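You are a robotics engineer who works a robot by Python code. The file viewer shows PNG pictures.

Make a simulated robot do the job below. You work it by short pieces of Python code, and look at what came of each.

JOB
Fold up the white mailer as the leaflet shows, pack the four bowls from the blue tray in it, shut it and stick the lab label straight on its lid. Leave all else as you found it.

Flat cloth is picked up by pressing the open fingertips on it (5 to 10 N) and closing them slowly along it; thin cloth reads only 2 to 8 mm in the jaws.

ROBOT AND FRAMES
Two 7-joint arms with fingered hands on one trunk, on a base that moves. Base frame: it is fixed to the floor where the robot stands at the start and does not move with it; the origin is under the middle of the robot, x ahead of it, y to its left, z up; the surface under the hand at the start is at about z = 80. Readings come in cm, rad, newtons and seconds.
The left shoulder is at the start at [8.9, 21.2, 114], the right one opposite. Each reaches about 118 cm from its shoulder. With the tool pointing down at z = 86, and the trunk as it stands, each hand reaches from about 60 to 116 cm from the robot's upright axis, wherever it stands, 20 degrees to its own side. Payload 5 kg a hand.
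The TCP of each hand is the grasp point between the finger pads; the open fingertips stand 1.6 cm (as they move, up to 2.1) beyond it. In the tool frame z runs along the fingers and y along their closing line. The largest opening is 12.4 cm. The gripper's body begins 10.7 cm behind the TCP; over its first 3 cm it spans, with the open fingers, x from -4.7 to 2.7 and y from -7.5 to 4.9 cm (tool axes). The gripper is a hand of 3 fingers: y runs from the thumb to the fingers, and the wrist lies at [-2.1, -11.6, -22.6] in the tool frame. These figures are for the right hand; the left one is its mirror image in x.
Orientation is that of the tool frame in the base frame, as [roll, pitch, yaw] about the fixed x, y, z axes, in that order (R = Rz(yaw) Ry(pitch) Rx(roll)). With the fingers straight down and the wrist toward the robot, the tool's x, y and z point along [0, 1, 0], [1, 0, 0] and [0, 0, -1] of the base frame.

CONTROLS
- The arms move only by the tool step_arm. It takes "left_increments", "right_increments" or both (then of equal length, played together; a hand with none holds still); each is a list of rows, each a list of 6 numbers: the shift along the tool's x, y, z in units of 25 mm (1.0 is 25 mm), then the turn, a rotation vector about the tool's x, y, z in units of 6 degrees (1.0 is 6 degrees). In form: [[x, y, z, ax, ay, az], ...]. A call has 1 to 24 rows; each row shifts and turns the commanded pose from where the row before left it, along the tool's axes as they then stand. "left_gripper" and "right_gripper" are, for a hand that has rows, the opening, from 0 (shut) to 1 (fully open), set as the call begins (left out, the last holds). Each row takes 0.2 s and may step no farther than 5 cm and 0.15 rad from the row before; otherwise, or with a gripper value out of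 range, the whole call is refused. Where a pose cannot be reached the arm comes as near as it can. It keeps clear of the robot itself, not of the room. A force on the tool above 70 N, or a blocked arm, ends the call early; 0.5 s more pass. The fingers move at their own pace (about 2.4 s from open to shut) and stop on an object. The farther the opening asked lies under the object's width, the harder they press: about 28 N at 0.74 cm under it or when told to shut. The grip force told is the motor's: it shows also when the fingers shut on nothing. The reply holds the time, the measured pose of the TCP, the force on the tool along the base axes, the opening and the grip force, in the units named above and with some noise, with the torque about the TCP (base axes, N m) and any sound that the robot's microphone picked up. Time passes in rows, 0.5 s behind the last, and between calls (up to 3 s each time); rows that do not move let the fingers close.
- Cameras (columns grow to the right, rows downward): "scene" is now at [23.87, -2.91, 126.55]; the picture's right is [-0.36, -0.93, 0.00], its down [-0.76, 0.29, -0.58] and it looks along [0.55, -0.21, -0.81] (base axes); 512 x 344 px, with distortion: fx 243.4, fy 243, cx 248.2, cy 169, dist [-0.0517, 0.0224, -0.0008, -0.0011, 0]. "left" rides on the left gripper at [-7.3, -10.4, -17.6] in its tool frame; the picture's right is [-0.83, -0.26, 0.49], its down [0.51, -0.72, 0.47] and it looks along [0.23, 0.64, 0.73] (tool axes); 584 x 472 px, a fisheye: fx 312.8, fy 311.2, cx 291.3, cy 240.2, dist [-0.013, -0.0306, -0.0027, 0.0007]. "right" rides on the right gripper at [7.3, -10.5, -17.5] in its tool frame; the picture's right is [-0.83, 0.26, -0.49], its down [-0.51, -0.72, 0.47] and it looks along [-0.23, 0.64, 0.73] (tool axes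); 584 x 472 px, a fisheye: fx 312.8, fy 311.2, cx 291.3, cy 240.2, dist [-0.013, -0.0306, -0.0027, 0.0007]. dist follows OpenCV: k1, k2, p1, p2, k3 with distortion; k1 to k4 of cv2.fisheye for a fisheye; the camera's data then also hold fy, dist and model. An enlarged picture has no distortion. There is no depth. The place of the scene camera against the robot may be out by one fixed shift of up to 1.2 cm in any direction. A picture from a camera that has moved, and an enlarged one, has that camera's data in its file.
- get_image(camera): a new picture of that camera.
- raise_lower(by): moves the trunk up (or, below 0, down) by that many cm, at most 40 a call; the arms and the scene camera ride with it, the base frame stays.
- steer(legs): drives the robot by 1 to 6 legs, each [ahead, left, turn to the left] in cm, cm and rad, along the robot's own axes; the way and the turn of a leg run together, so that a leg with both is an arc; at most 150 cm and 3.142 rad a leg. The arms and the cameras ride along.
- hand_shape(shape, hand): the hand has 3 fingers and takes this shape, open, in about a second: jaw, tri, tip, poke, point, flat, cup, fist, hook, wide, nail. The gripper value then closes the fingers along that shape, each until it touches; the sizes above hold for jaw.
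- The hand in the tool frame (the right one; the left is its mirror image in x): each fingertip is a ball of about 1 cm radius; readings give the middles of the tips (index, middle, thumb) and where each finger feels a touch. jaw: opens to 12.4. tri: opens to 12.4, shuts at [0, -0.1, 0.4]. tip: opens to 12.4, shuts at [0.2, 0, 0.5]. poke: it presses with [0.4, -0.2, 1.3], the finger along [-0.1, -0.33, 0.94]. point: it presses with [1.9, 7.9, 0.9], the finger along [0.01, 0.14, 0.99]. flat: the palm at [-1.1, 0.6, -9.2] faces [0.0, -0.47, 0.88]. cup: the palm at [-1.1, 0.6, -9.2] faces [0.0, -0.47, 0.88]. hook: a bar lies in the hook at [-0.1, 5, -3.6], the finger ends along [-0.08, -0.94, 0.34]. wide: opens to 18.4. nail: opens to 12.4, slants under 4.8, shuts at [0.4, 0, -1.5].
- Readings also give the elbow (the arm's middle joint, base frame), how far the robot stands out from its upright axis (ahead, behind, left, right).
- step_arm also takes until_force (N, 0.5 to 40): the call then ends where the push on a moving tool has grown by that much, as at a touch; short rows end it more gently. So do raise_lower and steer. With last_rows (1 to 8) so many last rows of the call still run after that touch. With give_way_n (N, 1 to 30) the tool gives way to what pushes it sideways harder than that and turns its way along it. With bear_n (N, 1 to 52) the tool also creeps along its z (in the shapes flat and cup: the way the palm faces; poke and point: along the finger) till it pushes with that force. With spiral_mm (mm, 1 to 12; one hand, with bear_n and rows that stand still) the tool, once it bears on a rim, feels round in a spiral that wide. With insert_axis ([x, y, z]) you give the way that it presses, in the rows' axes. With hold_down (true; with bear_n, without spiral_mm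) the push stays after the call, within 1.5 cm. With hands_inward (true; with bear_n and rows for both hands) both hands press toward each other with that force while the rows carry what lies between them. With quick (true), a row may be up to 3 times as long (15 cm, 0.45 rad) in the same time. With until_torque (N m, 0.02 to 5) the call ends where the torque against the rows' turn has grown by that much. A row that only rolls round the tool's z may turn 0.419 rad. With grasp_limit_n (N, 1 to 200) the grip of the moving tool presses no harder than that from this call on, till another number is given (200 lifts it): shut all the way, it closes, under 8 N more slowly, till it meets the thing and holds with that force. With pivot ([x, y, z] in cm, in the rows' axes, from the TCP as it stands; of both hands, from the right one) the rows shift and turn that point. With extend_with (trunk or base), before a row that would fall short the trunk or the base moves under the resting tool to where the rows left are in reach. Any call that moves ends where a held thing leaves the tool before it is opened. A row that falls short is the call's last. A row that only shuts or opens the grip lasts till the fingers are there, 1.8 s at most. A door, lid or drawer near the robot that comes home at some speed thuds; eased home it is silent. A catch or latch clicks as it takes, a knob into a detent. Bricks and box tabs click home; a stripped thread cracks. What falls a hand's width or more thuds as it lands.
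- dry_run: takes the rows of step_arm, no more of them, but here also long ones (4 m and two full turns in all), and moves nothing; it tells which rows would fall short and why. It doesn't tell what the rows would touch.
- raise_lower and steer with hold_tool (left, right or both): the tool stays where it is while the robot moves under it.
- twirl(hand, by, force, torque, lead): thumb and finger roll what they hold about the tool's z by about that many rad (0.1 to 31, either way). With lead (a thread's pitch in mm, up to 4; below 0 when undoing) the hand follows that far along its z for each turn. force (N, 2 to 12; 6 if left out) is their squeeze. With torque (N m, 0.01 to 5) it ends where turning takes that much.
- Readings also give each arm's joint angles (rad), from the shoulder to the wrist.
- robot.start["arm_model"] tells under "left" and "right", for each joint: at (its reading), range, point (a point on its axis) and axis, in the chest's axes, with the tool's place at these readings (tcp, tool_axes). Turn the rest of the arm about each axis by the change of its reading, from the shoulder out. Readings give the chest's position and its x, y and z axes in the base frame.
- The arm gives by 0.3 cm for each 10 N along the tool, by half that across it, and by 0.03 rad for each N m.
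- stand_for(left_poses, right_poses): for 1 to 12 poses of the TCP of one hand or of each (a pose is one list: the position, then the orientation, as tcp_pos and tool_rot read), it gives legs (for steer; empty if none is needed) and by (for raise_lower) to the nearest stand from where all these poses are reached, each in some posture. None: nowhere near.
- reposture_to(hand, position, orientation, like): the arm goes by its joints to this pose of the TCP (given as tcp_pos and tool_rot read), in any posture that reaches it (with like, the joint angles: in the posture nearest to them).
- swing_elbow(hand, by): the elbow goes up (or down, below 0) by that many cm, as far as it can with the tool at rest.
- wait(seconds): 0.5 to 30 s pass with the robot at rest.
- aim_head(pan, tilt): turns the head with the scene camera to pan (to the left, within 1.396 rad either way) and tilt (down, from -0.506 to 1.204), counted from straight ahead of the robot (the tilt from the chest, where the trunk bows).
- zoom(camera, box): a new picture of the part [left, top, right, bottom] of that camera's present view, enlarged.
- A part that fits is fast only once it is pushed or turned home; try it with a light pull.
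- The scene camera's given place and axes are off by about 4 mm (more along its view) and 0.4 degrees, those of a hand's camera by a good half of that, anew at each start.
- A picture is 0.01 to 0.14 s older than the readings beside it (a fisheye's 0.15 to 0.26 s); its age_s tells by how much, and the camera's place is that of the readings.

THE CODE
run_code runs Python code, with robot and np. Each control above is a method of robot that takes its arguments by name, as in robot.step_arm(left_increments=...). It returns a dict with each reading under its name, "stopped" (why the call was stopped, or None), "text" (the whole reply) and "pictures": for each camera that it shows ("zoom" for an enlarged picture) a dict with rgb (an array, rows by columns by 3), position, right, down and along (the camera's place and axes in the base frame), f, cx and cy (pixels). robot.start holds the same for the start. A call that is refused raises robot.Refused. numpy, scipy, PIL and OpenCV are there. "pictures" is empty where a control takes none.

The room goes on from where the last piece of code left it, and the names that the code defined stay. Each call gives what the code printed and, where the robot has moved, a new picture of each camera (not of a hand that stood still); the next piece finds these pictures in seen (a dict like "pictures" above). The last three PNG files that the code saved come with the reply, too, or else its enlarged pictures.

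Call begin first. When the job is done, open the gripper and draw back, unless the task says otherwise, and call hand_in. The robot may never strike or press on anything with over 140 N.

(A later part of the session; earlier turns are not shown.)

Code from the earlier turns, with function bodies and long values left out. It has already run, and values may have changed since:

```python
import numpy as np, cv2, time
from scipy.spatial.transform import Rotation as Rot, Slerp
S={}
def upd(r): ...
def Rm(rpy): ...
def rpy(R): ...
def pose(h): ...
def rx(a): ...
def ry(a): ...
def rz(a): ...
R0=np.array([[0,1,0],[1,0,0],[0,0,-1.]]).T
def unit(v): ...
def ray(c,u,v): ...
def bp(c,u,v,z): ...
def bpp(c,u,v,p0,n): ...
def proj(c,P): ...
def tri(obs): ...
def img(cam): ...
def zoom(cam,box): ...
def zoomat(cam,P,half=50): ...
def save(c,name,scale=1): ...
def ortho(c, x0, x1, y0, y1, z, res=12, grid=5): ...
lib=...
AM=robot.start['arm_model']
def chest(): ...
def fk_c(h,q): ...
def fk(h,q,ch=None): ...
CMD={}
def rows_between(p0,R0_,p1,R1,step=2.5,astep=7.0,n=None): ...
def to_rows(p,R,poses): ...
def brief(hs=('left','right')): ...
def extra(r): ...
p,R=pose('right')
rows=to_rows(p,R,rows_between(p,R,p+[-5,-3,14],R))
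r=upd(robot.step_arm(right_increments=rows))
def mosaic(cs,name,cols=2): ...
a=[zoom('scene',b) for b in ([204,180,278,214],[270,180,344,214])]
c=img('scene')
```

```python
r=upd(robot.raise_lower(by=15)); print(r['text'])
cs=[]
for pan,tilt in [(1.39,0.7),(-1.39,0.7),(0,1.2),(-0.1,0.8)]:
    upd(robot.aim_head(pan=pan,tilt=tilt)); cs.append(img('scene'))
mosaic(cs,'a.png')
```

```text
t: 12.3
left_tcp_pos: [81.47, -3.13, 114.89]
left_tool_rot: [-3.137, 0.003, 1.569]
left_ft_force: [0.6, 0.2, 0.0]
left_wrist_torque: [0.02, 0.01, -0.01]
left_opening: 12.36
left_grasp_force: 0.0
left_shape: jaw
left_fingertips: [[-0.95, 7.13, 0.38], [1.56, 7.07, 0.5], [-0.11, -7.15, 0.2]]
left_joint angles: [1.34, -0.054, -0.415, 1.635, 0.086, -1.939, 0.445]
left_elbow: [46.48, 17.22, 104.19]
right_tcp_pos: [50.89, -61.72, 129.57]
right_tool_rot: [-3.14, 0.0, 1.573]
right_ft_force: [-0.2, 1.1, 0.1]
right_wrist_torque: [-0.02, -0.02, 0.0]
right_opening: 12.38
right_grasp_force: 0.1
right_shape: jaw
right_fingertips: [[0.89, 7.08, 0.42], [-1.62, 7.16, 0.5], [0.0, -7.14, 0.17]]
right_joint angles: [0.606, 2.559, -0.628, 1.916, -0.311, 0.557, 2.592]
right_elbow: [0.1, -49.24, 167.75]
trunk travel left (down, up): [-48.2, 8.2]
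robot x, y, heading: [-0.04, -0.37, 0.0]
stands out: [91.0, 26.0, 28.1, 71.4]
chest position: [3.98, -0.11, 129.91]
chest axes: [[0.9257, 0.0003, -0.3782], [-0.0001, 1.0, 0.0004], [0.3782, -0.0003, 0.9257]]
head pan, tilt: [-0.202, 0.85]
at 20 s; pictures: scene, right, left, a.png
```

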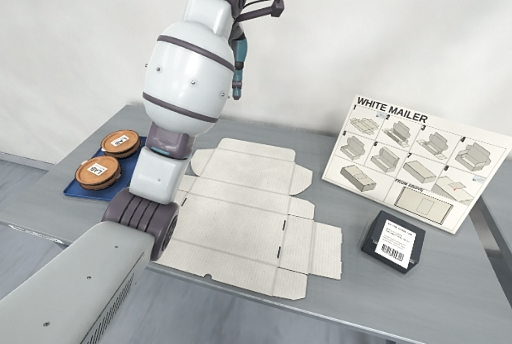

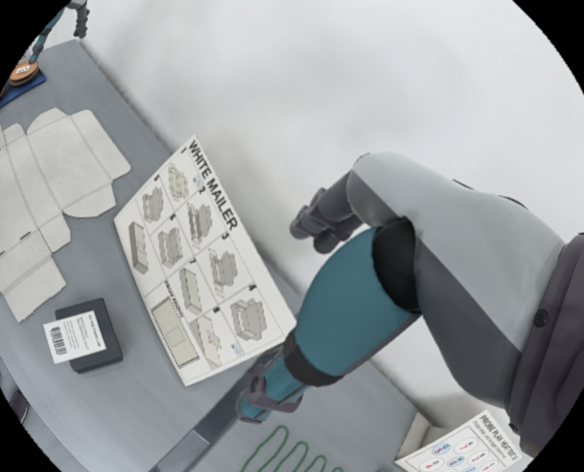

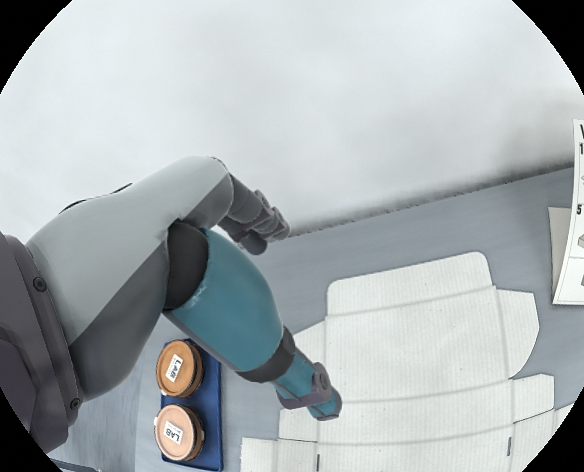

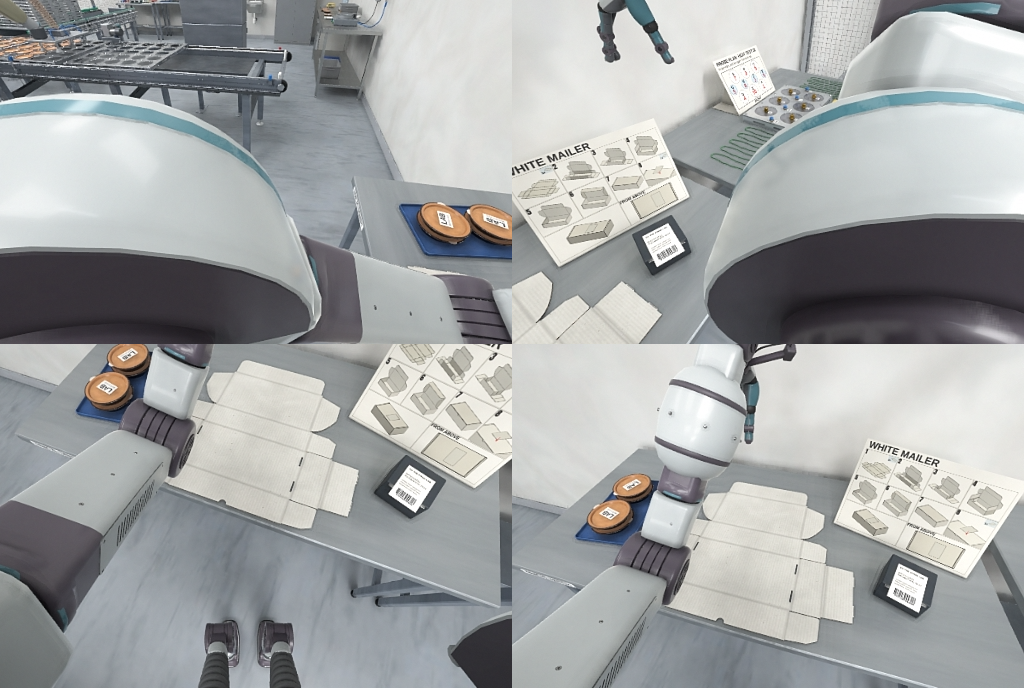

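```python
lib = r'''
_PT={h:np.array(AM[h]['point'],float) for h in AM}; _AX={h:np.array([unit(a) for a in AM[h]['axis']]) for h in AM}
def _rod(a,t):
    K=np.array([[0,-a[2],a[1]],[a[2],0,-a[0]],[-a[1],a[0],0]]); return np.eye(3)+np.sin(t)*K+(1-np.cos(t))*K@K
def fk_c(h,q):
    m=AM[h]; R=np.eye(3); t=np.zeros(3); pts=np.zeros((7,3)); axs=np.zeros((7,3))
    for i in range(7):
        p=_PT[h][i]; a=_AX[h][i]
        pts[i]=R@p+t; axs[i]=R@a
        Ri=_rod(a,q[i]-m['at'][i])
        t=t+R@(p-Ri@p); R=R@Ri
    return R@np.array(m['tcp'])+t, R@np.array(m['tool_axes']).T, pts, axs
LIM=np.array(AM['left']['range'])
def ik(h,p,R,q0,ch=None,it=60,mar=0.03):
    q=np.array(q0,float)
    for k in range(it):
        pp,RR,pts,axs=fk(h,q,ch)
        e=np.concatenate([(p-pp)/30,Rot.from_matrix(R@RR.T).as_rotvec()])
        if np.linalg.norm(e)<1e-3: return q,True
        J=np.vstack([np.cross(axs,pp-pts).T/30,axs.T])
        free=np.ones(7,bool)
        for _ in range(2):
            Jf=J*free
            dq=Jf.T@np.linalg.solve(Jf@Jf.T+1e-3*np.eye(6),e)
            hit=((q<=LIM[:,0]+mar+1e-6)&(dq<0))|((q>=LIM[:,1]-mar-1e-6)&(dq>0))
            if not hit.any(): break
            free&=~hit
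        n=np.abs(dq).max()
        if n>0.4: dq*=0.4/n
        q=np.clip(q+dq,LIM[:,0]+mar,LIM[:,1]-mar)
    return q,False
def margin(q): return float(np.min(np.minimum(q-LIM[:,0],LIM[:,1]-q)))
def ik_all(h,p,R,ch=None,n=30,seed=0):
    rng=np.random.default_rng(seed); out=[]
    for i in range(n):
        q0=np.array([rng.uniform(-0.5,2),rng.uniform(0,1.8),rng.uniform(-1.5,1.5),rng.uniform(0.6,2.2),rng.uniform(-2.5,2.5),rng.uniform(-1.5,1.5),rng.uniform(-2.5,2.5)])
        q,ok=ik(h,np.array(p,float),R,q0,ch)
        if ok: out.append(q)
    return sorted(out,key=lambda q:-margin(q))
'''
open('lib2.py','w').write(lib); exec(lib)
ch=(np.array([4,0,129.9]),ry(22.2))
for d in (55,65,75,85):
    for nm,R in [('down',R0),('yaw-45',rz(-45)@R0),('yaw-90',rz(-90)@R0),('yaw+90',rz(90)@R0),('fwd45',ry(-45)@R0)]:
        sol=ik_all('left',[d,15,86],R,ch,n=14)
        if sol:
            q=sol[0]; print(d,nm,len(sol),'m %.2f'%margin(q),q,fk('left',q,ch)[2][3])
        else: print(d,nm,None)
```

```text
55 down 9 m 0.18 [ 0.52  0.52 -0.44  2.33  0.19 -1.64  0.66] [14.74 43.75 87.76]
55 yaw-45 12 m 0.29 [ 1.86  1.08 -1.98  2.22 -2.35  0.66 -2.45] [ 30.92  61.88 125.23]
55 yaw-90 10 m 0.50 [ 0.93  0.88 -0.74  2.01 -1.69  1.28  2.36] [ 24.88  56.39 102.71]
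55 yaw+90 2 m 0.13 [ 1.87  0.58 -1.94  2.04 -1.87  1.88 -0.05] [ 47.43  44.55 124.09]
55 fwd45 10 m 0.20 [ 0.26  0.76 -0.71  2.32 -0.88 -0.98  1.36] [ 4.04 52.38 92.76]
65 down 9 m 0.41 [ 0.74  0.54 -0.53  2.1   0.28 -1.56  0.68] [23.19 44.25 90.83]
65 yaw-45 12 m 0.53 [ 0.75  0.59 -0.41  1.98  0.85 -1.37 -0.16] [23.3  46.43 92.28]
65 yaw-90 9 m 0.77 [ 1.55  0.91 -1.46  1.74  1.8  -0.96 -0.93] [ 35.68  56.66 116.83]
65 yaw+90 2 m 0.13 [ 1.84  0.54 -1.86  1.79 -1.93  1.88 -0.27] [ 48.25  42.72 122.87]
65 fwd45 9 m 0.36 [ 0.91  0.91 -1.27  2.16 -0.71 -1.19  1.65] [ 22.91  56.8  101.93]
75 down 9 m 0.59 [ 1.    0.59 -0.73  1.85  0.41 -1.42  0.76] [31.72 45.93 97.22]
75 yaw-45 12 m 0.80 [ 1.36  0.83 -1.18  1.71  1.16 -0.91  0.02] [ 35.29  54.18 110.58]
75 yaw-90 9 m 0.91 [ 1.53  0.74 -1.34  1.42  1.83 -1.1  -1.07] [ 40.51  50.84 114.32]
75 yaw+90 8 m 0.22 [ 1.87  0.44 -1.89  1.5   1.22 -1.79  2.68] [ 50.41  38.25 124.22]
75 fwd45 8 m 0.56 [ 0.77  0.72 -0.89  1.96 -0.63 -0.93  1.42] [21.9  50.64 94.86]
85 down 7 m 0.73 [ 1.21  0.54 -0.86  1.55  0.51 -1.28  0.73] [ 38.46  43.55 101.99]
85 yaw-45 9 m 1.09 [ 1.62  0.71 -1.48  1.39  1.43 -0.76 -0.14] [ 42.52  49.5  116.74]
85 yaw-90 8 m 0.77 [ 1.56  0.53 -1.25  1.01  1.83 -1.24 -1.26] [ 46.01  42.29 113.56]
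85 yaw+90 9 m 0.35 [ 1.92  0.27 -2.    1.13  1.31 -1.65  2.47] [ 52.7   30.92 125.78]
85 fwd45 8 m 0.79 [ 1.18  0.73 -1.28  1.72 -0.55 -0.94  1.68] [ 33.44  50.62 103.2 ]
at 20 s; pictures: none, as the robot has not moved
```

```python
r=upd(robot.steer(legs=[[-8,27,0],[0,0,-0.356]])); print(r['text'])
HD=np.degrees(-0.356); RT=rz(HD); OT=np.array([59.5,1.5,0])
def W(p): return OT+RT@np.array(p,float)
def Tt(p): return RT.T@(np.array(p,float)-OT)
for h,s in (('left',1),('right',-1)):
    p=W([-5,s*32,112]); R=RT@rz(-s*35)@R0
    sol=ik_all(h,p,R,n=20)
    for q in sol[:6]: print(h,'%.2f'%margin(q),q,Tt(fk(h,q)[2][3]))
```

```text
t: 25.0
left_tcp_pos: [66.99, -4.39, 115.03]
left_tool_rot: [3.14, 0.004, 1.209]
left_ft_force: [-0.7, -0.3, 0.6]
left_wrist_torque: [0.03, 0.0, 0.01]
left_opening: 12.36
left_grasp_force: 0.1
left_shape: jaw
left_fingertips: [[-0.95, 7.13, 0.38], [1.56, 7.07, 0.5], [-0.11, -7.15, 0.2]]
left_joint angles: [1.342, -0.054, -0.415, 1.637, 0.086, -1.939, 0.445]
left_elbow: [41.48, 26.31, 104.2]
right_tcp_pos: [17.58, -48.59, 129.92]
right_tool_rot: [3.139, -0.001, 1.213]
right_ft_force: [-1.2, -0.5, 0.0]
right_wrist_torque: [0.0, 0.03, 0.0]
right_opening: 12.39
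right_grasp_force: 0.0
right_shape: jaw
right_fingertips: [[0.89, 7.08, 0.42], [-1.62, 7.16, 0.5], [0.0, -7.14, 0.17]]
right_joint angles: [0.607, 2.56, -0.628, 1.916, -0.311, 0.557, 2.592]
right_elbow: [-25.38, -19.18, 167.84]
trunk travel left (down, up): [-48.1, 8.2]
robot x, y, heading: [-8.11, 27.16, -0.362]
stands out: [90.8, 26.0, 28.1, 71.3]
chest position: [-4.55, 25.65, 129.9]
chest axes: [[0.8672, -0.3257, -0.3766], [0.3516, 0.9361, 0.0001], [0.3525, -0.1326, 0.9264]]
head pan, tilt: [-0.099, 0.801]
left 0.54 [ 1.62  1.24 -1.05  1.97  1.49 -1.15  0.1 ] [-48.33  65.63 124.7 ]
left 0.52 [ 1.14  0.99 -0.38  1.97  1.3  -1.49  0.04] [-45.28  60.79 111.71]
left 0.37 [-0.14  2.19  0.32  1.97  2.04 -0.48 -0.07] [-48.98  59.57 152.43]
left 0.30 [-0.85  1.87  1.3   1.97  1.61 -0.93  0.11] [-49.4   66.02 134.02]
left 0.19 [ 1.04  0.68 -0.06  1.97  1.08 -1.81 -0.09] [-40.85  51.2  101.61]
left 0.08 [-0.09  2.3   0.2   1.97 -0.9   0.38  2.92] [-48.31  56.6  156.26]
right 0.55 [ 1.64  1.24 -1.07  1.96  1.5  -1.15  0.09] [-48.74 -65.17 125.03]
right 0.52 [ 1.15  0.99 -0.38  1.96  1.3  -1.49  0.03] [-45.6  -60.28 111.7 ]
right 0.29 [-0.86  1.88  1.31  1.96  1.62 -0.93  0.09] [-49.75 -65.51 133.84]
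right 0.20 [ 1.04  0.68 -0.06  1.96  1.09 -1.81 -0.1 ] [-41.19 -50.95 101.81]
right 0.07 [-0.11  2.27  0.23  1.96 -0.94  0.41  2.94] [-48.79 -56.97 155.19]
right 0.06 [ 2.7  -0.34  2.35  1.96 -1.47 -1.2  -2.1 ] [-31.03  -7.52 158.36]
at 25 s; pictures: scene, right, left
```

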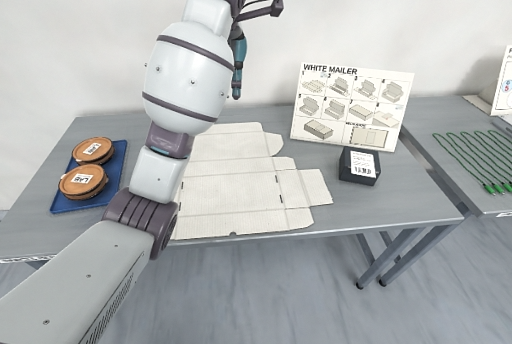

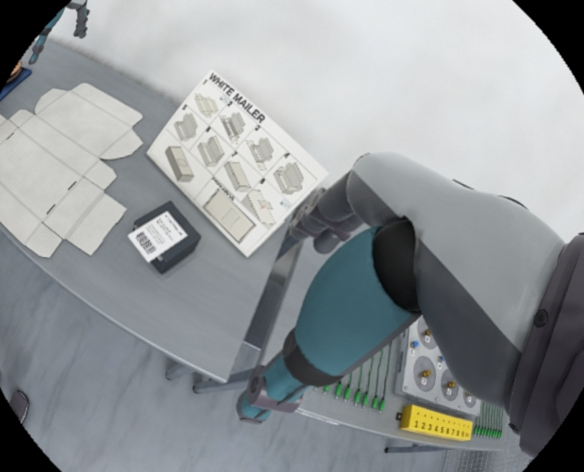

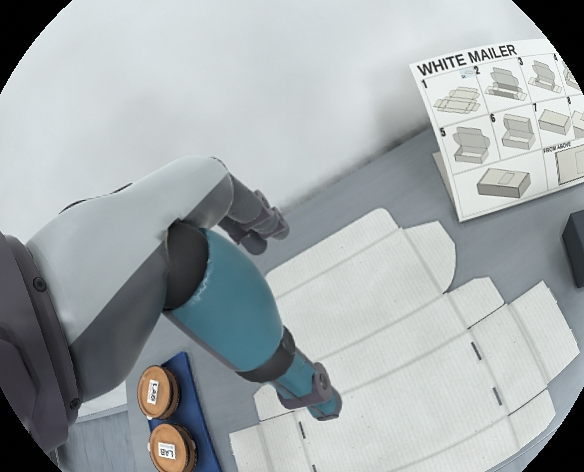

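```python
QH=[1.62,1.24,-1.05,1.97,1.49,-1.15,0.1]
for h,s in (('left',1),('right',-1)):
    p=W([-5,s*32,114]); R=RT@rz(-s*35)@R0
    try:
        r=upd(robot.reposture_to(hand=h,position=[float(x) for x in p],orientation=[float(x) for x in rpy(R)],like=QH)); extra(r); print(S[h+'_joint angles'])
    except robot.Refused as e: print(e)
upd(robot.aim_head(pan=0,tilt=0.8))
brief()
def camT(c):
    d=dict(c); d['position']=Tt(c['position'])
    for k in ('right','down','along'): d[k]=RT.T@np.array(c[k])
    return d
c=camT(img('scene')); print(c['position'])
save(ortho(c,-25,60,-65,65,80.3,res=8),'a.png')
```

```text
[1.593, 1.225, -0.976, 1.974, 1.489, -1.204, 0.101]
[1.587, 1.222, -0.969, 1.962, 1.497, -1.211, 0.089]
L p [65.88, 33.15, 113.99] rot [3.141, -0.004, 0.602] F [-0.1, 0.4, -0.2] T [0.01, 0.02, 0.02] op 12.36 g 0.0 el [37.28, 79.46, 124.66]
R p [43.58, -26.63, 114.02] rot [-3.14, -0.001, 1.824] F [-0.5, 0.4, 0.0] T [-0.02, -0.02, -0.03] op 12.39 g 0.0 el [-8.21, -42.42, 124.41]
[-52.09   0.28 144.42]
at 36 s; pictures: scene, right, left, a.png
```

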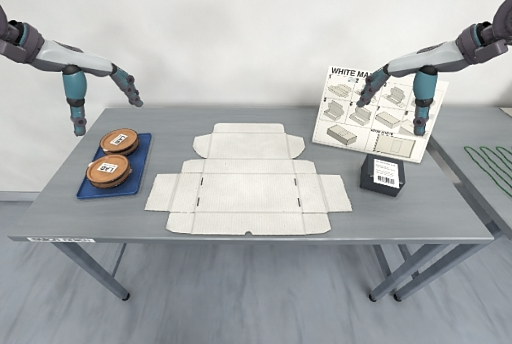

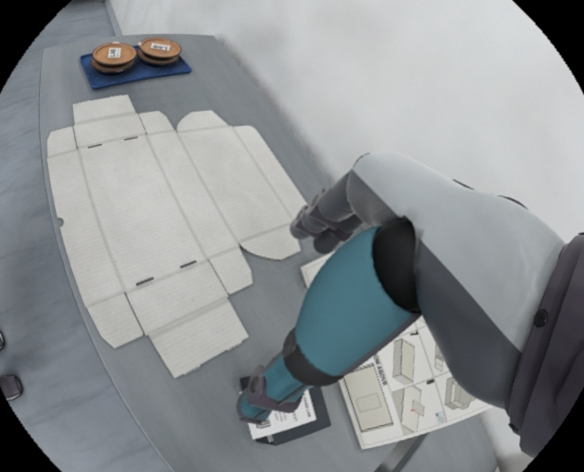

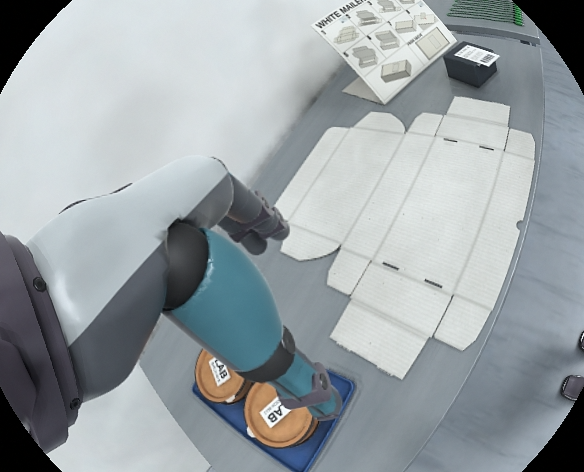

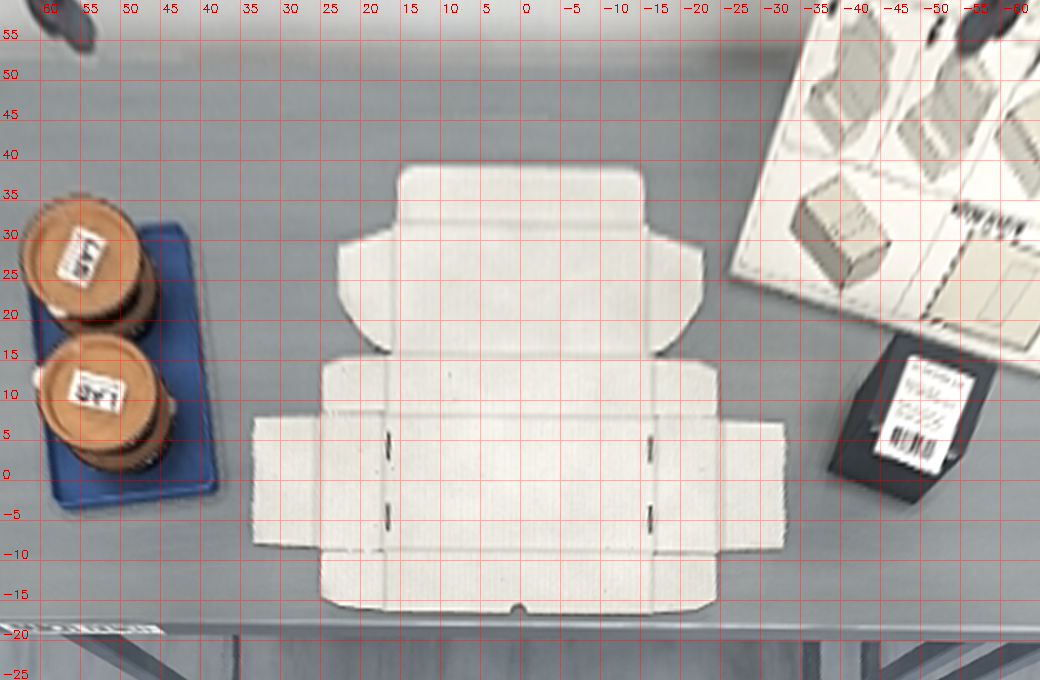

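```python
def cap(cam): return camT(img(cam))
def zm(cam,box): return camT(zoom(cam,box))
def zat(cam,P,half=50):
    c=cap(cam); u,v=proj(c,P)[0]; H,Wd=c['rgb'].shape[:2]
    u=np.clip(u,half,Wd-half); v=np.clip(v,half,H-half)
    return zm(cam,[u-half,v-half,u+half,v+half])
a=[zm('scene',[70,120,160,205]),zm('scene',[345,135,420,205]),zm('right',[75,25,195,100]),zm('left',[430,25,510,100])]
mosaic(a,'a.png')
b=[zm('left',[320,240,500,400]),zm('right',[85,230,265,390]),zm('left',[270,170,400,300]),zm('right',[190,180,320,310])]
mosaic(b,'b.png')
zs=zm('scene',[135,110,360,245]); save(zs,'c.png',2.4)
```

```text
at 36 s; pictures: a.png, b.png, c.png
```

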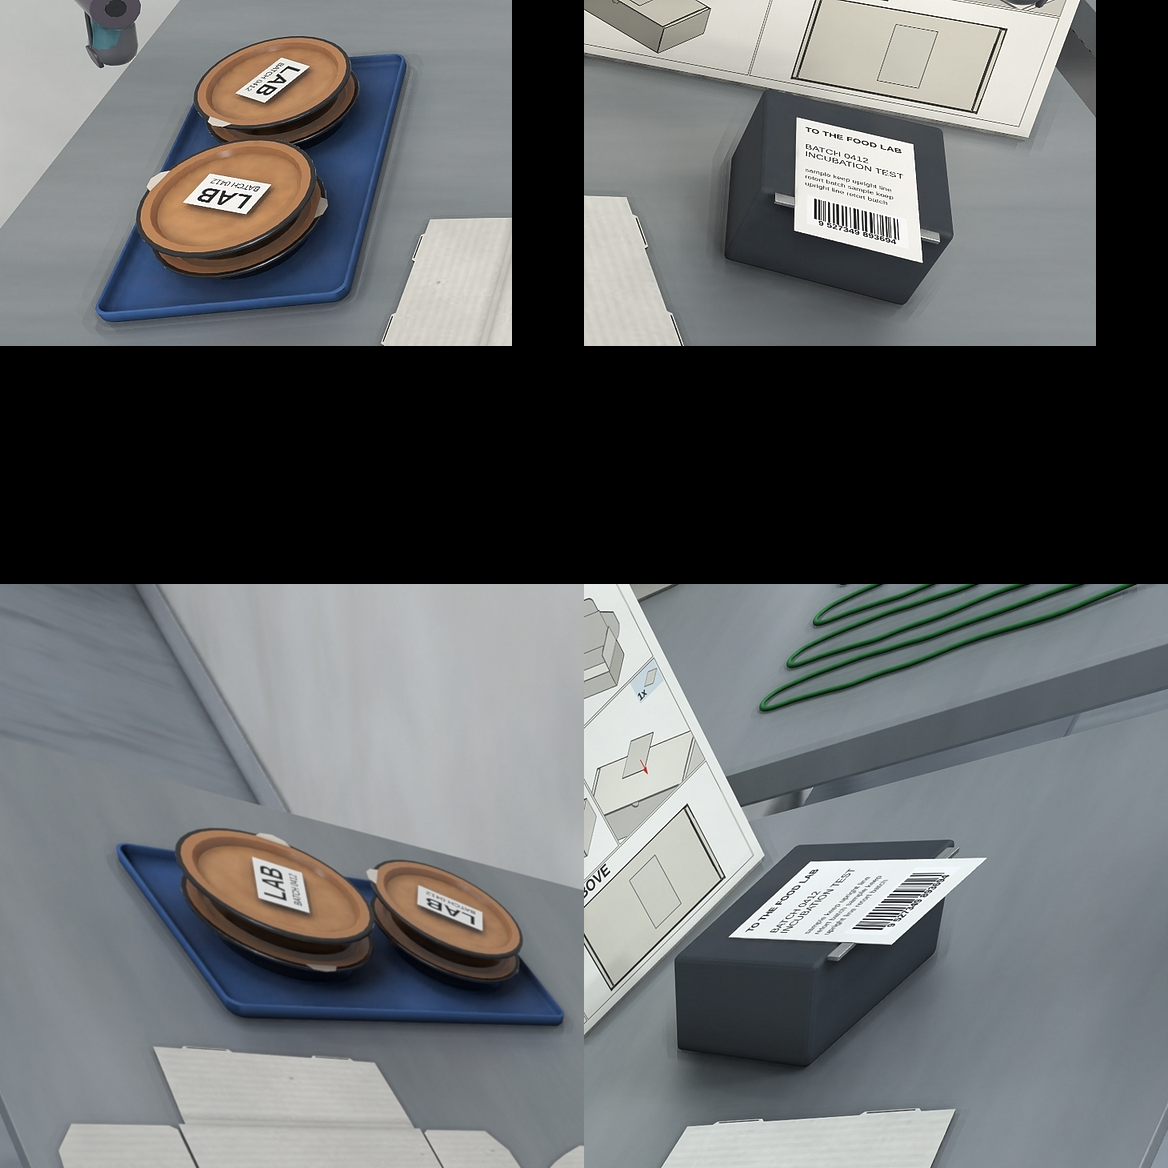

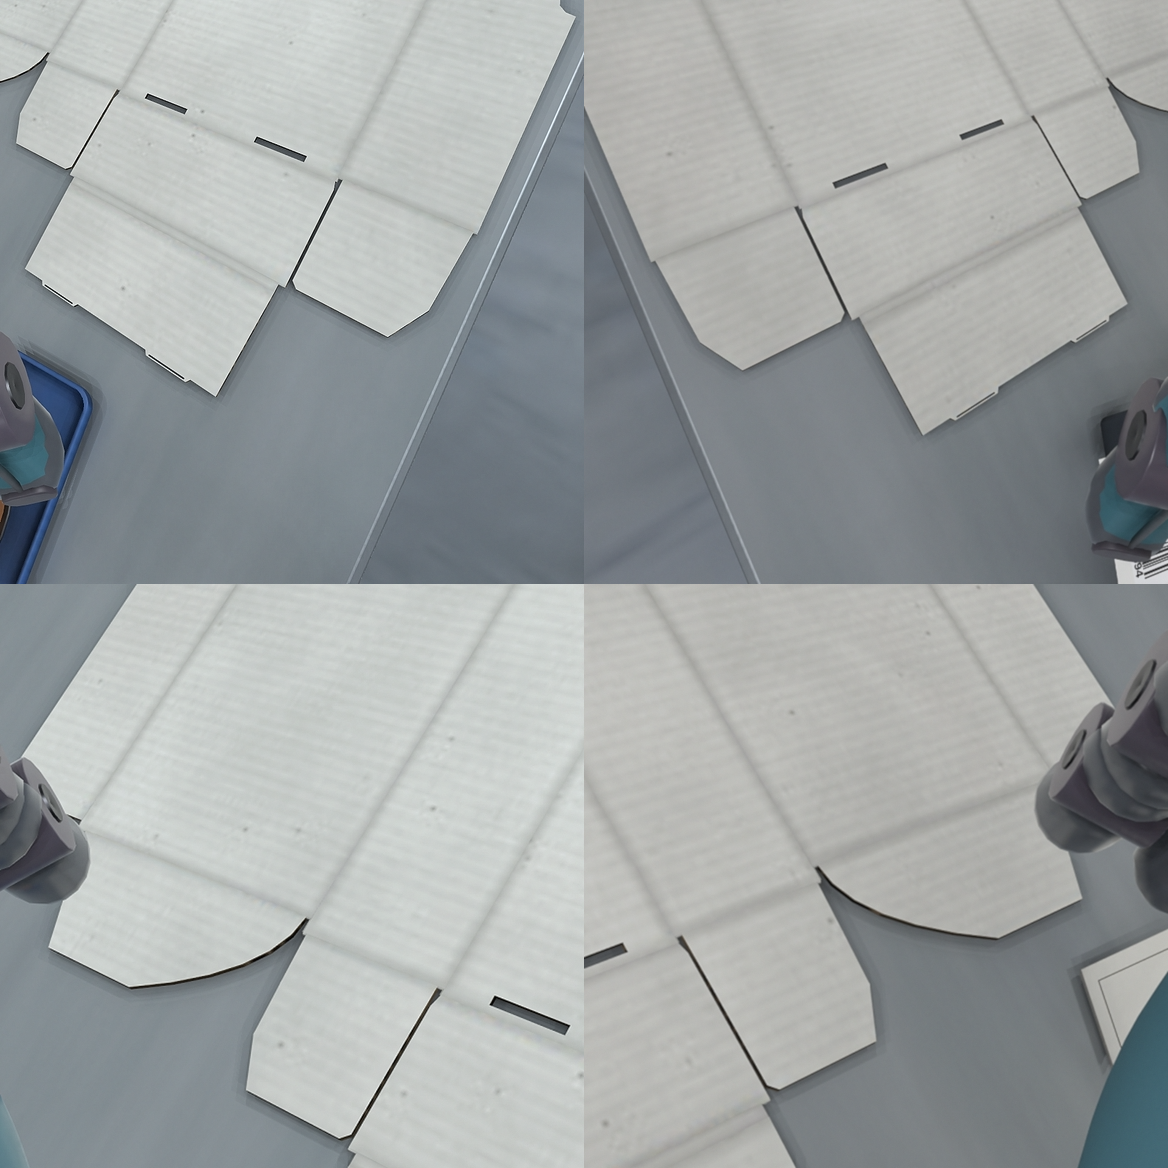

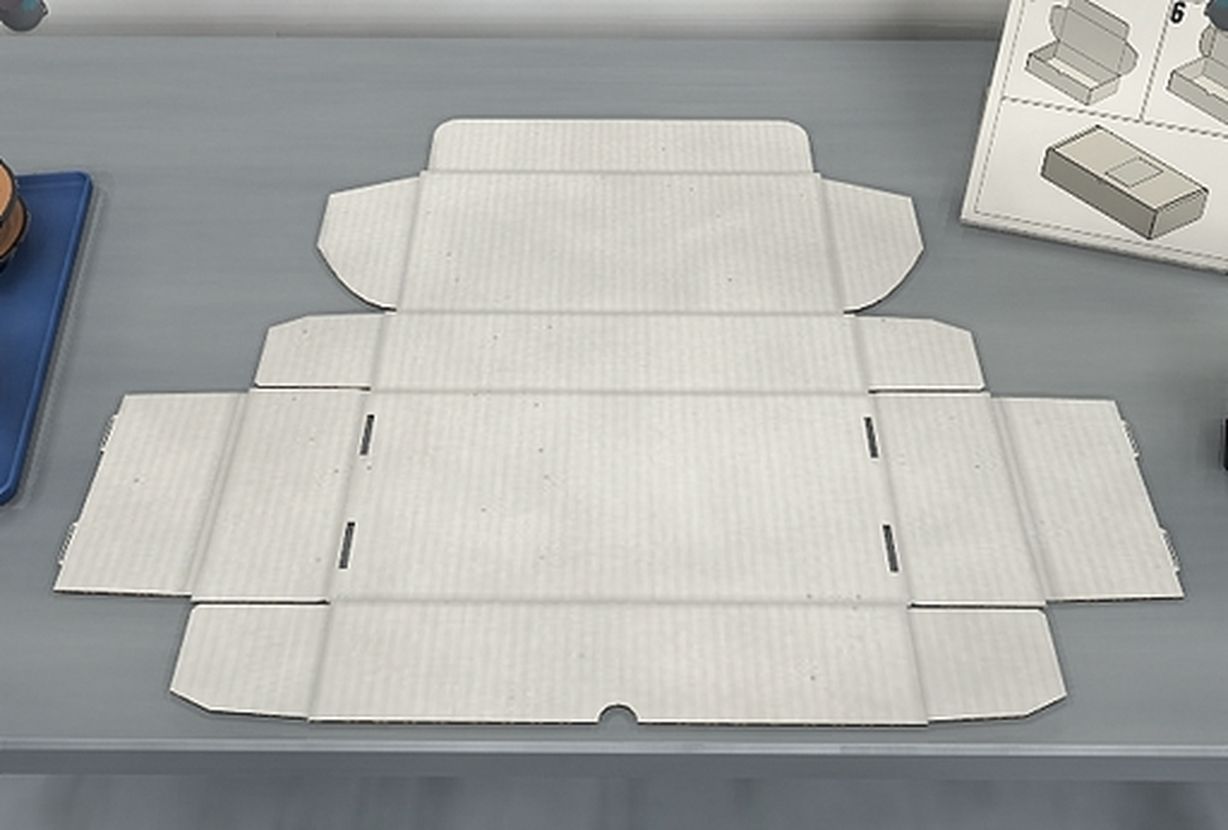

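```python
k=2.4
def s_(u,v): return (zs,(u+0.5)/k-0.5,(v+0.5)/k-0.5)
pts={
'slotLB':[s_(367.5,435),(b[0],166,103.5)],
'slotLF':[s_(347.5,545.5),(b[0],280.5,149)],
'slotRB':[s_(871.5,437.5),(b[1],981.5-584,129.5)],
'slotRF':[s_(890,548.5),(b[1],860-584,176)],
'innLF':[s_(53,591),(b[0],216,396)],
'innLB':[s_(125,394),(b[0],25,268)],
'innRF':[s_(1184,597),(b[1],923-584,434)],
'innRB':[s_(1115,401),(b[1],1128-584,303)],
}
for n,o in pts.items(): print(n,*tri(o),[bp(*x,80.2) for x in o])
save(ortho(zs,-20,42,-36,36,80.2,res=18,grid=2),'a.png')
```

```text
slotLB [ 4.87 16.54 79.43] [0.1, 0.1] [array([ 4.1 , 16.38, 80.2 ]), array([ 4.62, 16.7 , 80.2 ])]
slotLF [-4.13 16.59 79.46] [0.07, 0.07] [array([-4.75, 16.44, 80.2 ]), array([-4.27, 16.76, 80.2 ])]
slotRB [  3.82 -16.33  80.23] [0.05, 0.05] [array([  3.79, -16.37,  80.2 ]), array([  3.88, -16.29,  80.2 ])]
slotRF [ -5.1  -16.25  80.24] [0.01, 0.01] [array([ -5.06, -16.26,  80.2 ]), array([ -5.1 , -16.25,  80.2 ])]
innLF [-7.4  33.53 79.48] [0.11, 0.11] [array([-7.98, 33.24, 80.2 ]), array([-7.46, 33.43, 80.2 ])]
innLB [ 8.38 33.36 79.63] [0.06, 0.06] [array([ 7.78, 33.1 , 80.2 ]), array([ 8.15, 33.31, 80.2 ])]
innRF [ -8.51 -32.96  80.09] [0.0, 0.0] [array([ -8.59, -32.91,  80.2 ]), array([ -8.53, -32.96,  80.2 ])]
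innRB [  7.36 -33.18  79.85] [0.07, 0.07] [array([  6.96, -33.04,  80.2 ]), array([  7.25, -33.14,  80.2 ])]
at 36 s; pictures: a.png
```

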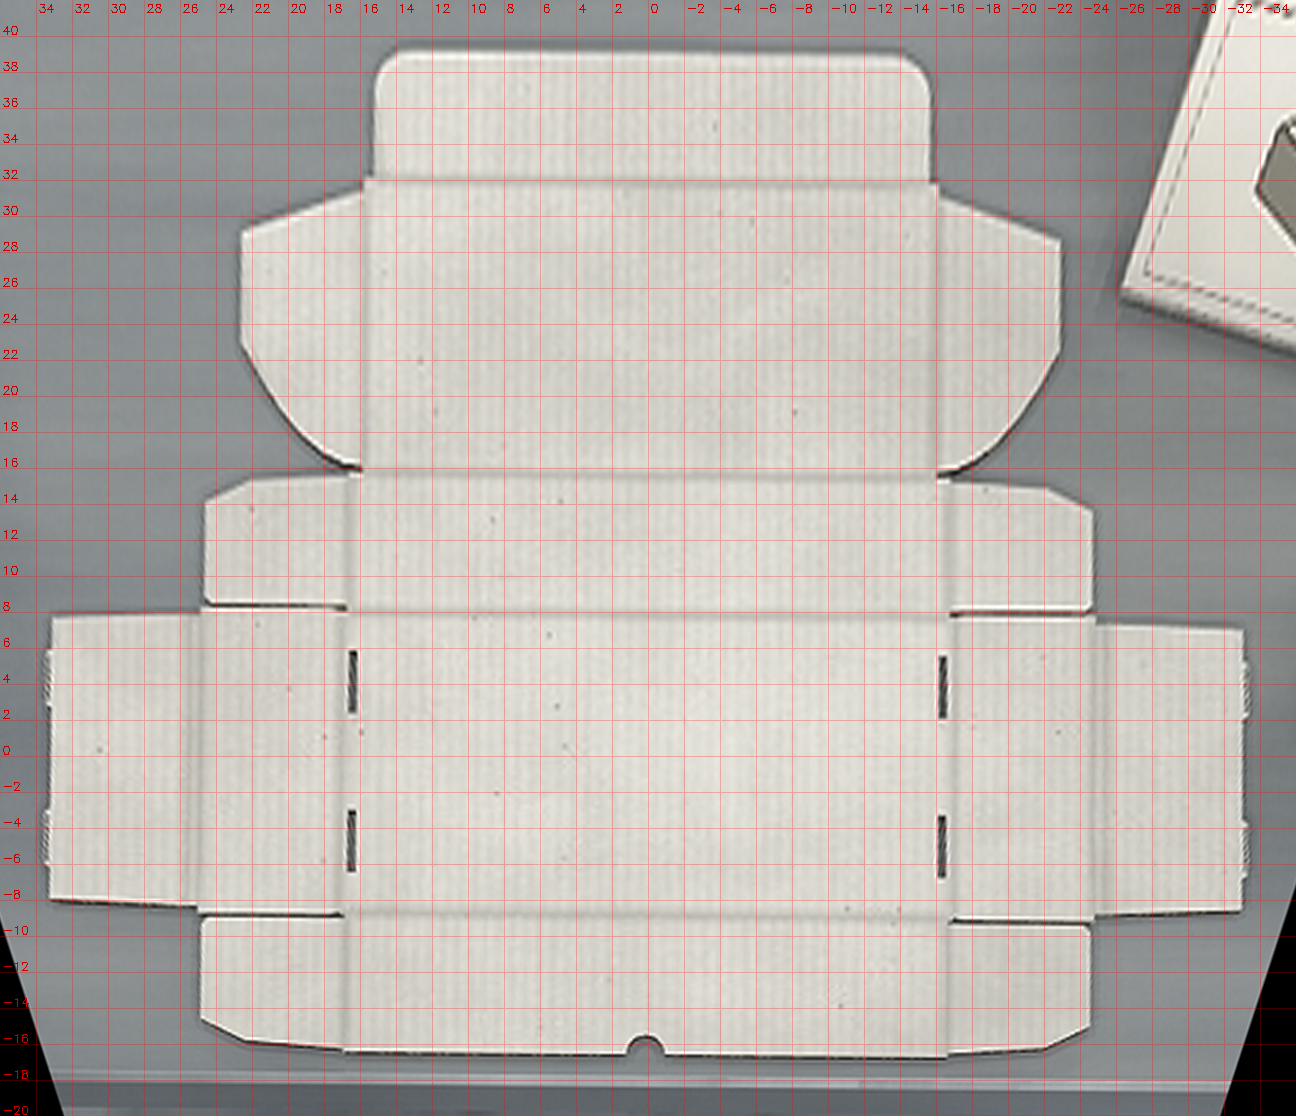

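```python
lib = r'''
def poseT(h):
    p,R=pose(h); return Tt(p), RT.T@R
def FT(h): return RT.T@np.array(S[h+'_ft_force'])
def tips(h):
    p,R=poseT(h); return np.array(S[h+'_fingertips'])@R.T+p
def sync(h): CMD[h]=poseT(h)
def st(hs=('left','right')):
    if isinstance(hs,str): hs=(hs,)
    for h in hs:
        p,R=poseT(h); s=''
        if h in CMD: s='dcmd %s %.1fdeg'%(CMD[h][0]-p,np.degrees(np.linalg.norm(Rot.from_matrix(CMD[h][1]@R.T).as_rotvec())))
        print(h[0].upper(),'p',p,'F',FT(h),'op',S[h+'_opening'],'g',S[h+'_grasp_force'],s,'mar %.2f'%margin(np.array(S[h+'_joint angles'])),'el',Tt(S[h+'_elbow']).round(0))
def extra(r):
    known=('t:','left_tcp','left_tool','left_ft','left_wrist','left_open','left_grasp','left_shape','left_fingertips','left_joint','left_elbow','right_tcp','right_tool','right_ft','right_wrist','right_open','right_grasp','right_shape','right_fingertips','right_joint','right_elbow','trunk travel','robot x','stands out','chest','head pan','right joints allow','left joints allow')
    for l in r['text'].split('\n'):
        if l.strip() and not l.startswith(known): print('   >>',l)
def expand(h,wps,step,astep):
    p,R=CMD[h]; out=[]
    for w in wps:
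        p1=np.array(w[0],float); R1=R if w[1] is None else w[1]
        out+=rows_between(p,R,p1,R1,step,astep); p,R=p1,R1
    return out
def play(L=None,Rr=None,lg=None,rg=None,quiet=False,**kw):
    """L,Rr: lists of (p,R) in table frame, one per row"""
    seq={}
    if L is not None: seq['left']=list(L)
    if Rr is not None: seq['right']=list(Rr)
    n=max(len(v) for v in seq.values())
    for h in seq: seq[h]+= [seq[h][-1]]*(n-len(seq[h]))
    g={'left':lg,'right':rg}
    for i in range(0,n,24):
        a=dict(kw)
        for h,v in seq.items():
            a[h+'_increments']=to_rows(*CMD[h],v[i:i+24])
            if g[h] is not None and i==0: a[h+'_gripper']=float(g[h])
        r=upd(robot.step_arm(**a))
        if not quiet: extra(r)
        if r['stopped'] or 'bear_n' in kw or 'give_way_n' in kw:
            for h in seq: sync(h)
            if r['stopped']: return r
        else:
            for h,v in seq.items(): CMD[h]=(np.array(v[i:i+24][-1][0],float),v[i:i+24][-1][1])
    return r
def go(h,*wps,step=2.5,astep=7,g=None,hold=0,**kw):
    ps=expand(h,wps,step,astep); ps+=[ps[-1]]*hold
    return play(L=ps,lg=g,**kw) if h=='left' else play(Rr=ps,rg=g,**kw)
def go2(lw,rw,step=2.5,astep=7,lg=None,rg=None,hold=0,**kw):
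    pl,Rl=CMD['left'];pr,Rr_=CMD['right'];L=[];Rr=[]
    for a,b in zip(lw,rw):
        a=(np.array(a[0],float),Rl if a[1] is None else a[1]); b=(np.array(b[0],float),Rr_ if b[1] is None else b[1])
        n=max(len(rows_between(pl,Rl,*a,step,astep)),len(rows_between(pr,Rr_,*b,step,astep)))
        L+=rows_between(pl,Rl,*a,n=n); Rr+=rows_between(pr,Rr_,*b,n=n); pl,Rl=a; pr,Rr_=b
    L+=[L[-1]]*hold; Rr+=[Rr[-1]]*hold
    return play(L,Rr,lg,rg,**kw)
def rel(h,d,**kw): return go(h,(CMD[h][0]+np.array(d,float),None),**kw)
def grip(h,g,n=1,**kw):
    ps=[CMD[h]]*n
    return play(L=ps,lg=g,**kw) if h=='left' else play(Rr=ps,rg=g,**kw)
def shape(h,s):
    r=upd(robot.hand_shape(shape=s,hand=h)); extra(r); return r
def repost(h,p,R,like=None):
    kw={} if like is None else {'like':[float(x) for x in like]}
    r=upd(robot.reposture_to(hand=h,position=[float(x) for x in W(p)],orientation=[float(x) for x in rpy(RT@R)],**kw)); extra(r); sync(h); return r
def wait(s=0.6):
    r=upd(robot.wait(seconds=s)); extra(r); return r
def dry(h,*wps):
    p,R=CMD[h]; ps=[]
    for w in wps:
        R1=(ps[-1][1] if ps else R) if w[1] is None else w[1]; ps.append((np.array(w[0],float),R1))
    r=robot.dry_run(**{h+'_increments':to_rows(p,R,ps)}); print(r['text'])
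'''
open('lib3.py','w').write(lib); exec(lib)
sync('left');sync('right')
go('right',([-8,-8,112],rz(90)@R0)); st()
cs=[]
for s,g in [('jaw',0),('nail',0.38),('nail',0.15),('nail',0),('poke',None),('point',None),('flat',None),('tip',0),('wide',1)]:
    if S['right_shape']!=s: shape('right',s)
    if g is not None: grip('right',g); wait(1)
    print(s,g,S['right_opening'],S['right_fingertips'])
    cs.append(zat('scene',[-8,-11,118],65))
mosaic(cs,'a.png',3)
```

```text
L p [ -4.99  32.05 114.03] F [-1.15  0.21 -0.2 ] op 12.36 g 0.0 dcmd [-0.06 -0.16 -0.04] 0.1deg mar 0.54 el [-48.  65. 124.]
R p [ -8.01  -7.85 112.  ] F [-0.14  0.37 -0.6 ] op 12.39 g 0.1 dcmd [ 0.01 -0.15  0.  ] 0.5deg mar 0.63 el [-32. -52. 120.]
   >> left_mean force: [-0.1, -0.05, 0.07]
   >> right_mean force: [-0.06, -0.03, 0.08]
   >> left_mean force: [-0.05, -0.11, 0.29]
   >> right_mean force: [-0.34, 0.01, 0.07]
jaw 0 3.43 [[0.8, 6.59, 0.54], [-1.5, 0.66, 0.52], [0.01, -1.5, 0.28]]
   >> left_mean force: [0.03, -0.04, 0.08]
   >> right_mean force: [-0.03, 0.06, 0.0]
   >> left_mean force: [0.27, 0.01, -0.09]
   >> right_mean force: [-0.05, 0.2, 0.25]
nail 0.38 4.8 [[0.24, 3.22, -1.49], [-1.31, -0.43, -5.61], [0.28, -3.39, -1.63]]
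   >> left_mean force: [-0.13, -0.09, -0.03]
   >> right_mean force: [0.01, -0.15, -0.26]
   >> left_mean force: [0.08, -0.09, 0.14]
   >> right_mean force: [0.1, 0.02, 0.1]
nail 0.15 2.02 [[0.54, 1.96, -1.52], [-1.3, -0.47, -5.62], [0.28, -2.09, -1.66]]
   >> left_mean force: [0.31, -0.12, 0.29]
   >> right_mean force: [-0.15, -0.11, 0.21]
   >> left_mean force: [0.11, 0.08, 0.08]
   >> right_mean force: [0.31, 0.06, 0.11]
nail 0 0.0 [[0.69, 0.49, -1.45], [-1.37, -0.48, -6.88], [0.25, -0.92, -1.72]]
poke None 0.0 [[0.39, 0.45, 0.61], [-1.34, -0.35, -5.13], [1.73, -0.07, -4.28]]
point None 0.0 [[1.91, 8.02, -0.14], [-1.29, -1.04, -6.28], [2.85, 4.74, -2.64]]
flat None 0.0 [[1.56, 11.8, -2.9], [-1.57, 12.77, -1.89], [5.23, 6.9, -5.76]]
   >> left_mean force: [0.09, -0.06, -0.1]
   >> right_mean force: [0.07, -0.13, -0.03]
   >> left_mean force: [0.03, 0.04, -0.01]
   >> right_mean force: [0.19, -0.11, -0.06]
tip 0 0.0 [[0.39, 0.55, 0.41], [-1.31, -0.52, -5.98], [-0.1, -1.01, 0.44]]
   >> left_mean force: [0.19, 0.46, -0.04]
   >> right_mean force: [0.01, 0.18, -0.08]
   >> left_mean force: [-0.12, -0.13, -0.07]
   >> right_mean force: [0.1, -0.26, 0.06]
wide 1 18.37 [[0.85, 10.13, -1.93], [-1.58, 10.14, -1.84], [0.01, -10.32, -1.97]]
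at 68 s; pictures: scene, right, a.png
```

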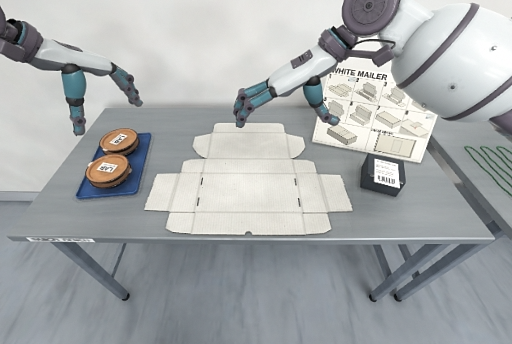

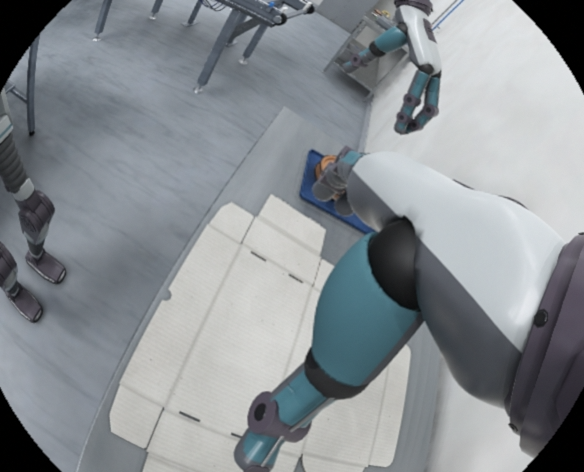

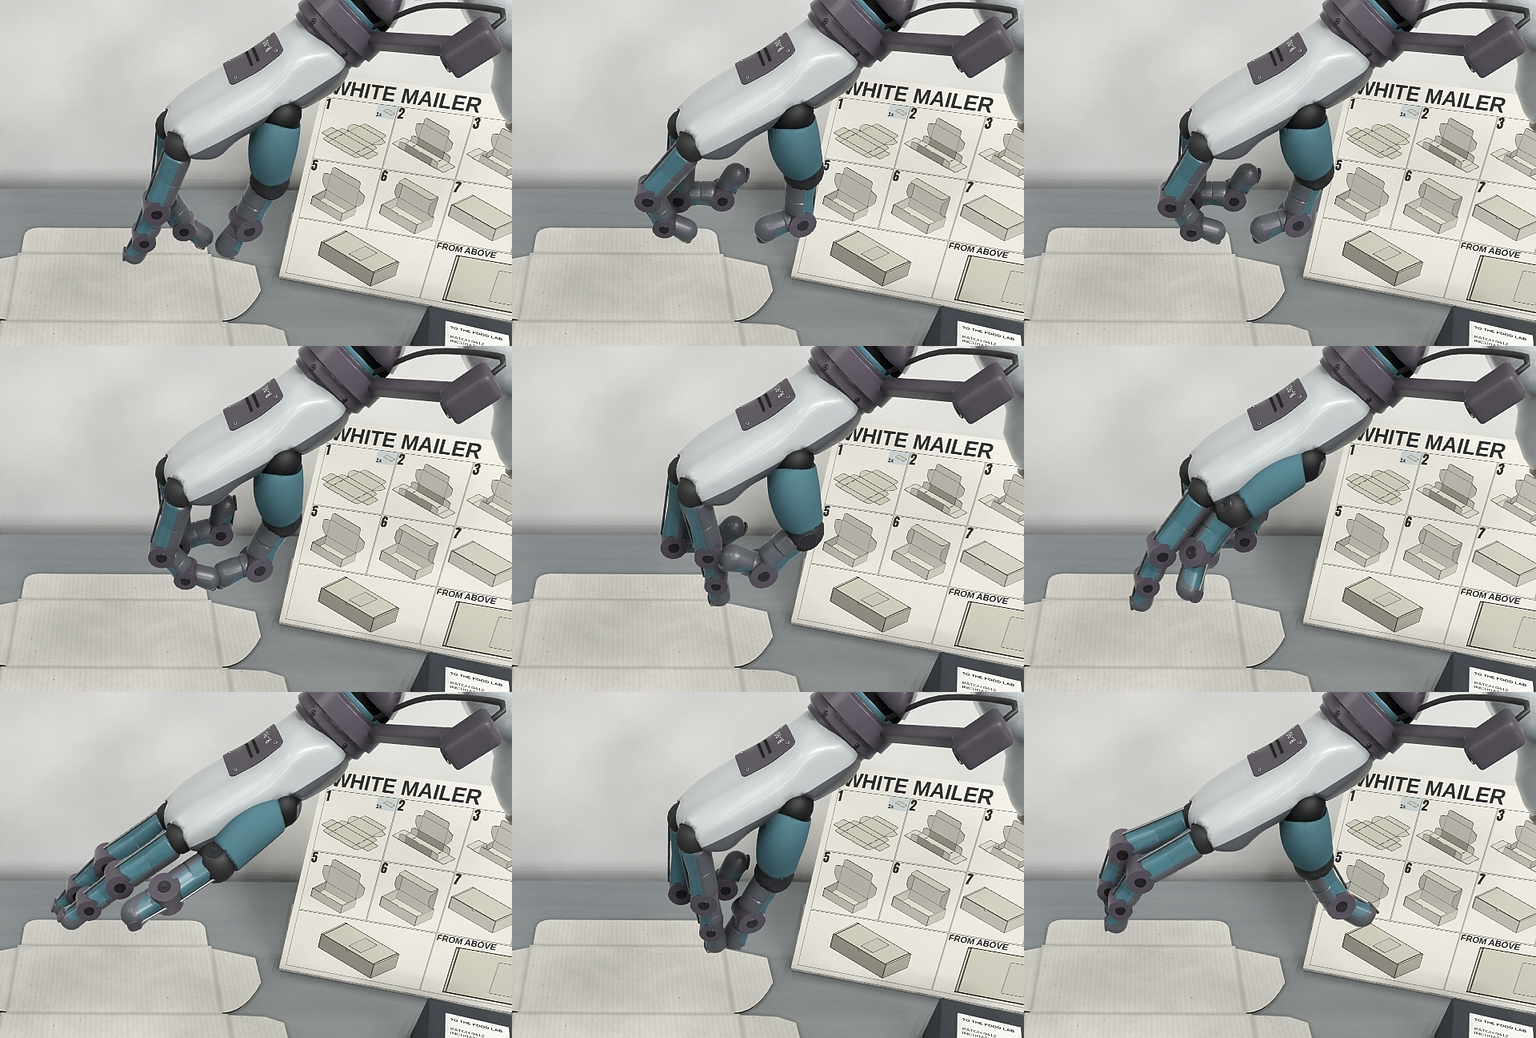

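```python
def extra(r):
    known=('t:','left_tcp','left_tool','left_ft','left_wrist','left_open','left_grasp','left_shape','left_fingertips','left_joint','left_elbow','right_tcp','right_tool','right_ft','right_wrist','right_open','right_grasp','right_shape','right_fingertips','right_joint','right_elbow','trunk travel','robot x','stands out','chest','head pan','right joints allow','left joints allow','left_mean','right_mean')
    for l in r['text'].split('\n'):
        if l.strip() and not l.startswith(known): print('   >>',l)
def MF(h):
    k=h+'_mean force'
    return RT.T@np.array(S[k])
Rs=ry(35)@rz(90)@R0
print(Rs)
go('right',([-22,0,123],Rs)); st('right')
def toolview(h,cam='scene',y0=-9,y1=9,z0=-10,z1=3,res=36,xp=0.3,half=None):
    p,R=poseT(h); c0=cap(cam)
    cor=np.array([p+R@[xp,y,z] for y in (y0,y1) for z in (z0,z1)]); uv=proj(c0,cor)
    c=zm(cam,[max(0,uv[:,0].min()),max(0,uv[:,1].min()),uv[:,0].max(),uv[:,1].max()])
    ys=np.arange(y1,y0,-1/res); zs_=np.arange(z0,z1,1/res)
    Z,Y=np.meshgrid(zs_,ys,indexing='ij')
    P=np.stack([np.full(Z.size,xp),Y.ravel(),Z.ravel()],-1)@R.T+p
    uv=proj(c,P).astype(np.float32)
    out=cv2.remap(np.asarray(c['rgb']).astype(np.uint8),uv[:,0].reshape(Z.shape),uv[:,1].reshape(Z.shape),cv2.INTER_CUBIC)
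    ov=out.copy()
    for z in range(int(z0),int(z1)+1):
        r=int((z-z0)*res); cv2.line(ov,(0,r),(9999,r),(255,0,0),1); cv2.putText(ov,str(z),(2,r-2),0,0.4,(255,0,0),1)
    for y in range(int(y0),int(y1)+1):
        q=int((y1-y)*res); cv2.line(ov,(q,0),(q,9999),(255,0,0),1); cv2.putText(ov,str(y),(q+2,12),0,0.4,(255,0,0),1)
    out=cv2.addWeighted(out,0.6,ov,0.4,0)
    for t in S[h+'_fingertips']:
        cv2.circle(out,(int((y1-t[1])*res),int((t[2]-z0)*res)),3,(0,255,0),-1)
    return out
cs=[]
for s,g in [('jaw',0),('nail',0.38),('nail',0.7),('poke',None),('point',None),('jaw',0.3)]:
    if S['right_shape']!=s: shape('right',s)
    if g is not None: grip('right',g); wait(1.5)
    print(s,g,S['right_opening'],S['right_fingertips'])
    cs.append(toolview('right',y0=-8,y1=10,z0=-12))
mosaic(cs,'a.png',2)
```

```text
[[-0.82  0.   -0.57]
 [ 0.    1.    0.  ]
 [ 0.57 -0.   -0.82]]
R p [-22.11   0.06 122.93] F [-1.35 -0.39 -0.5 ] op 18.37 g 0.0 dcmd [ 0.11 -0.06  0.07] 0.6deg mar 0.49 el [-27. -47. 122.]
jaw 0 0.0 [[0.97, 0.5, 0.51], [-1.63, 0.16, 0.28], [0.09, -0.43, 0.24]]
nail 0.38 4.76 [[0.26, 3.29, -1.48], [-1.35, -0.45, -5.63], [0.28, -3.49, -1.68]]
nail 0.7 8.66 [[0.0, 5.28, 0.45], [-1.35, -0.45, -5.63], [-0.07, -5.42, 0.41]]
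poke None 0.0 [[0.4, 0.54, 0.57], [-1.25, -0.38, -5.35], [1.5, -0.17, -4.39]]
point None 0.0 [[1.89, 7.88, -0.06], [-1.42, -0.96, -6.29], [2.41, 4.04, -3.49]]
jaw 0.3 3.78 [[0.8, 2.81, 0.49], [-1.57, 2.79, 0.47], [-0.04, -2.97, 0.44]]
at 93 s; pictures: scene, right, a.png
```

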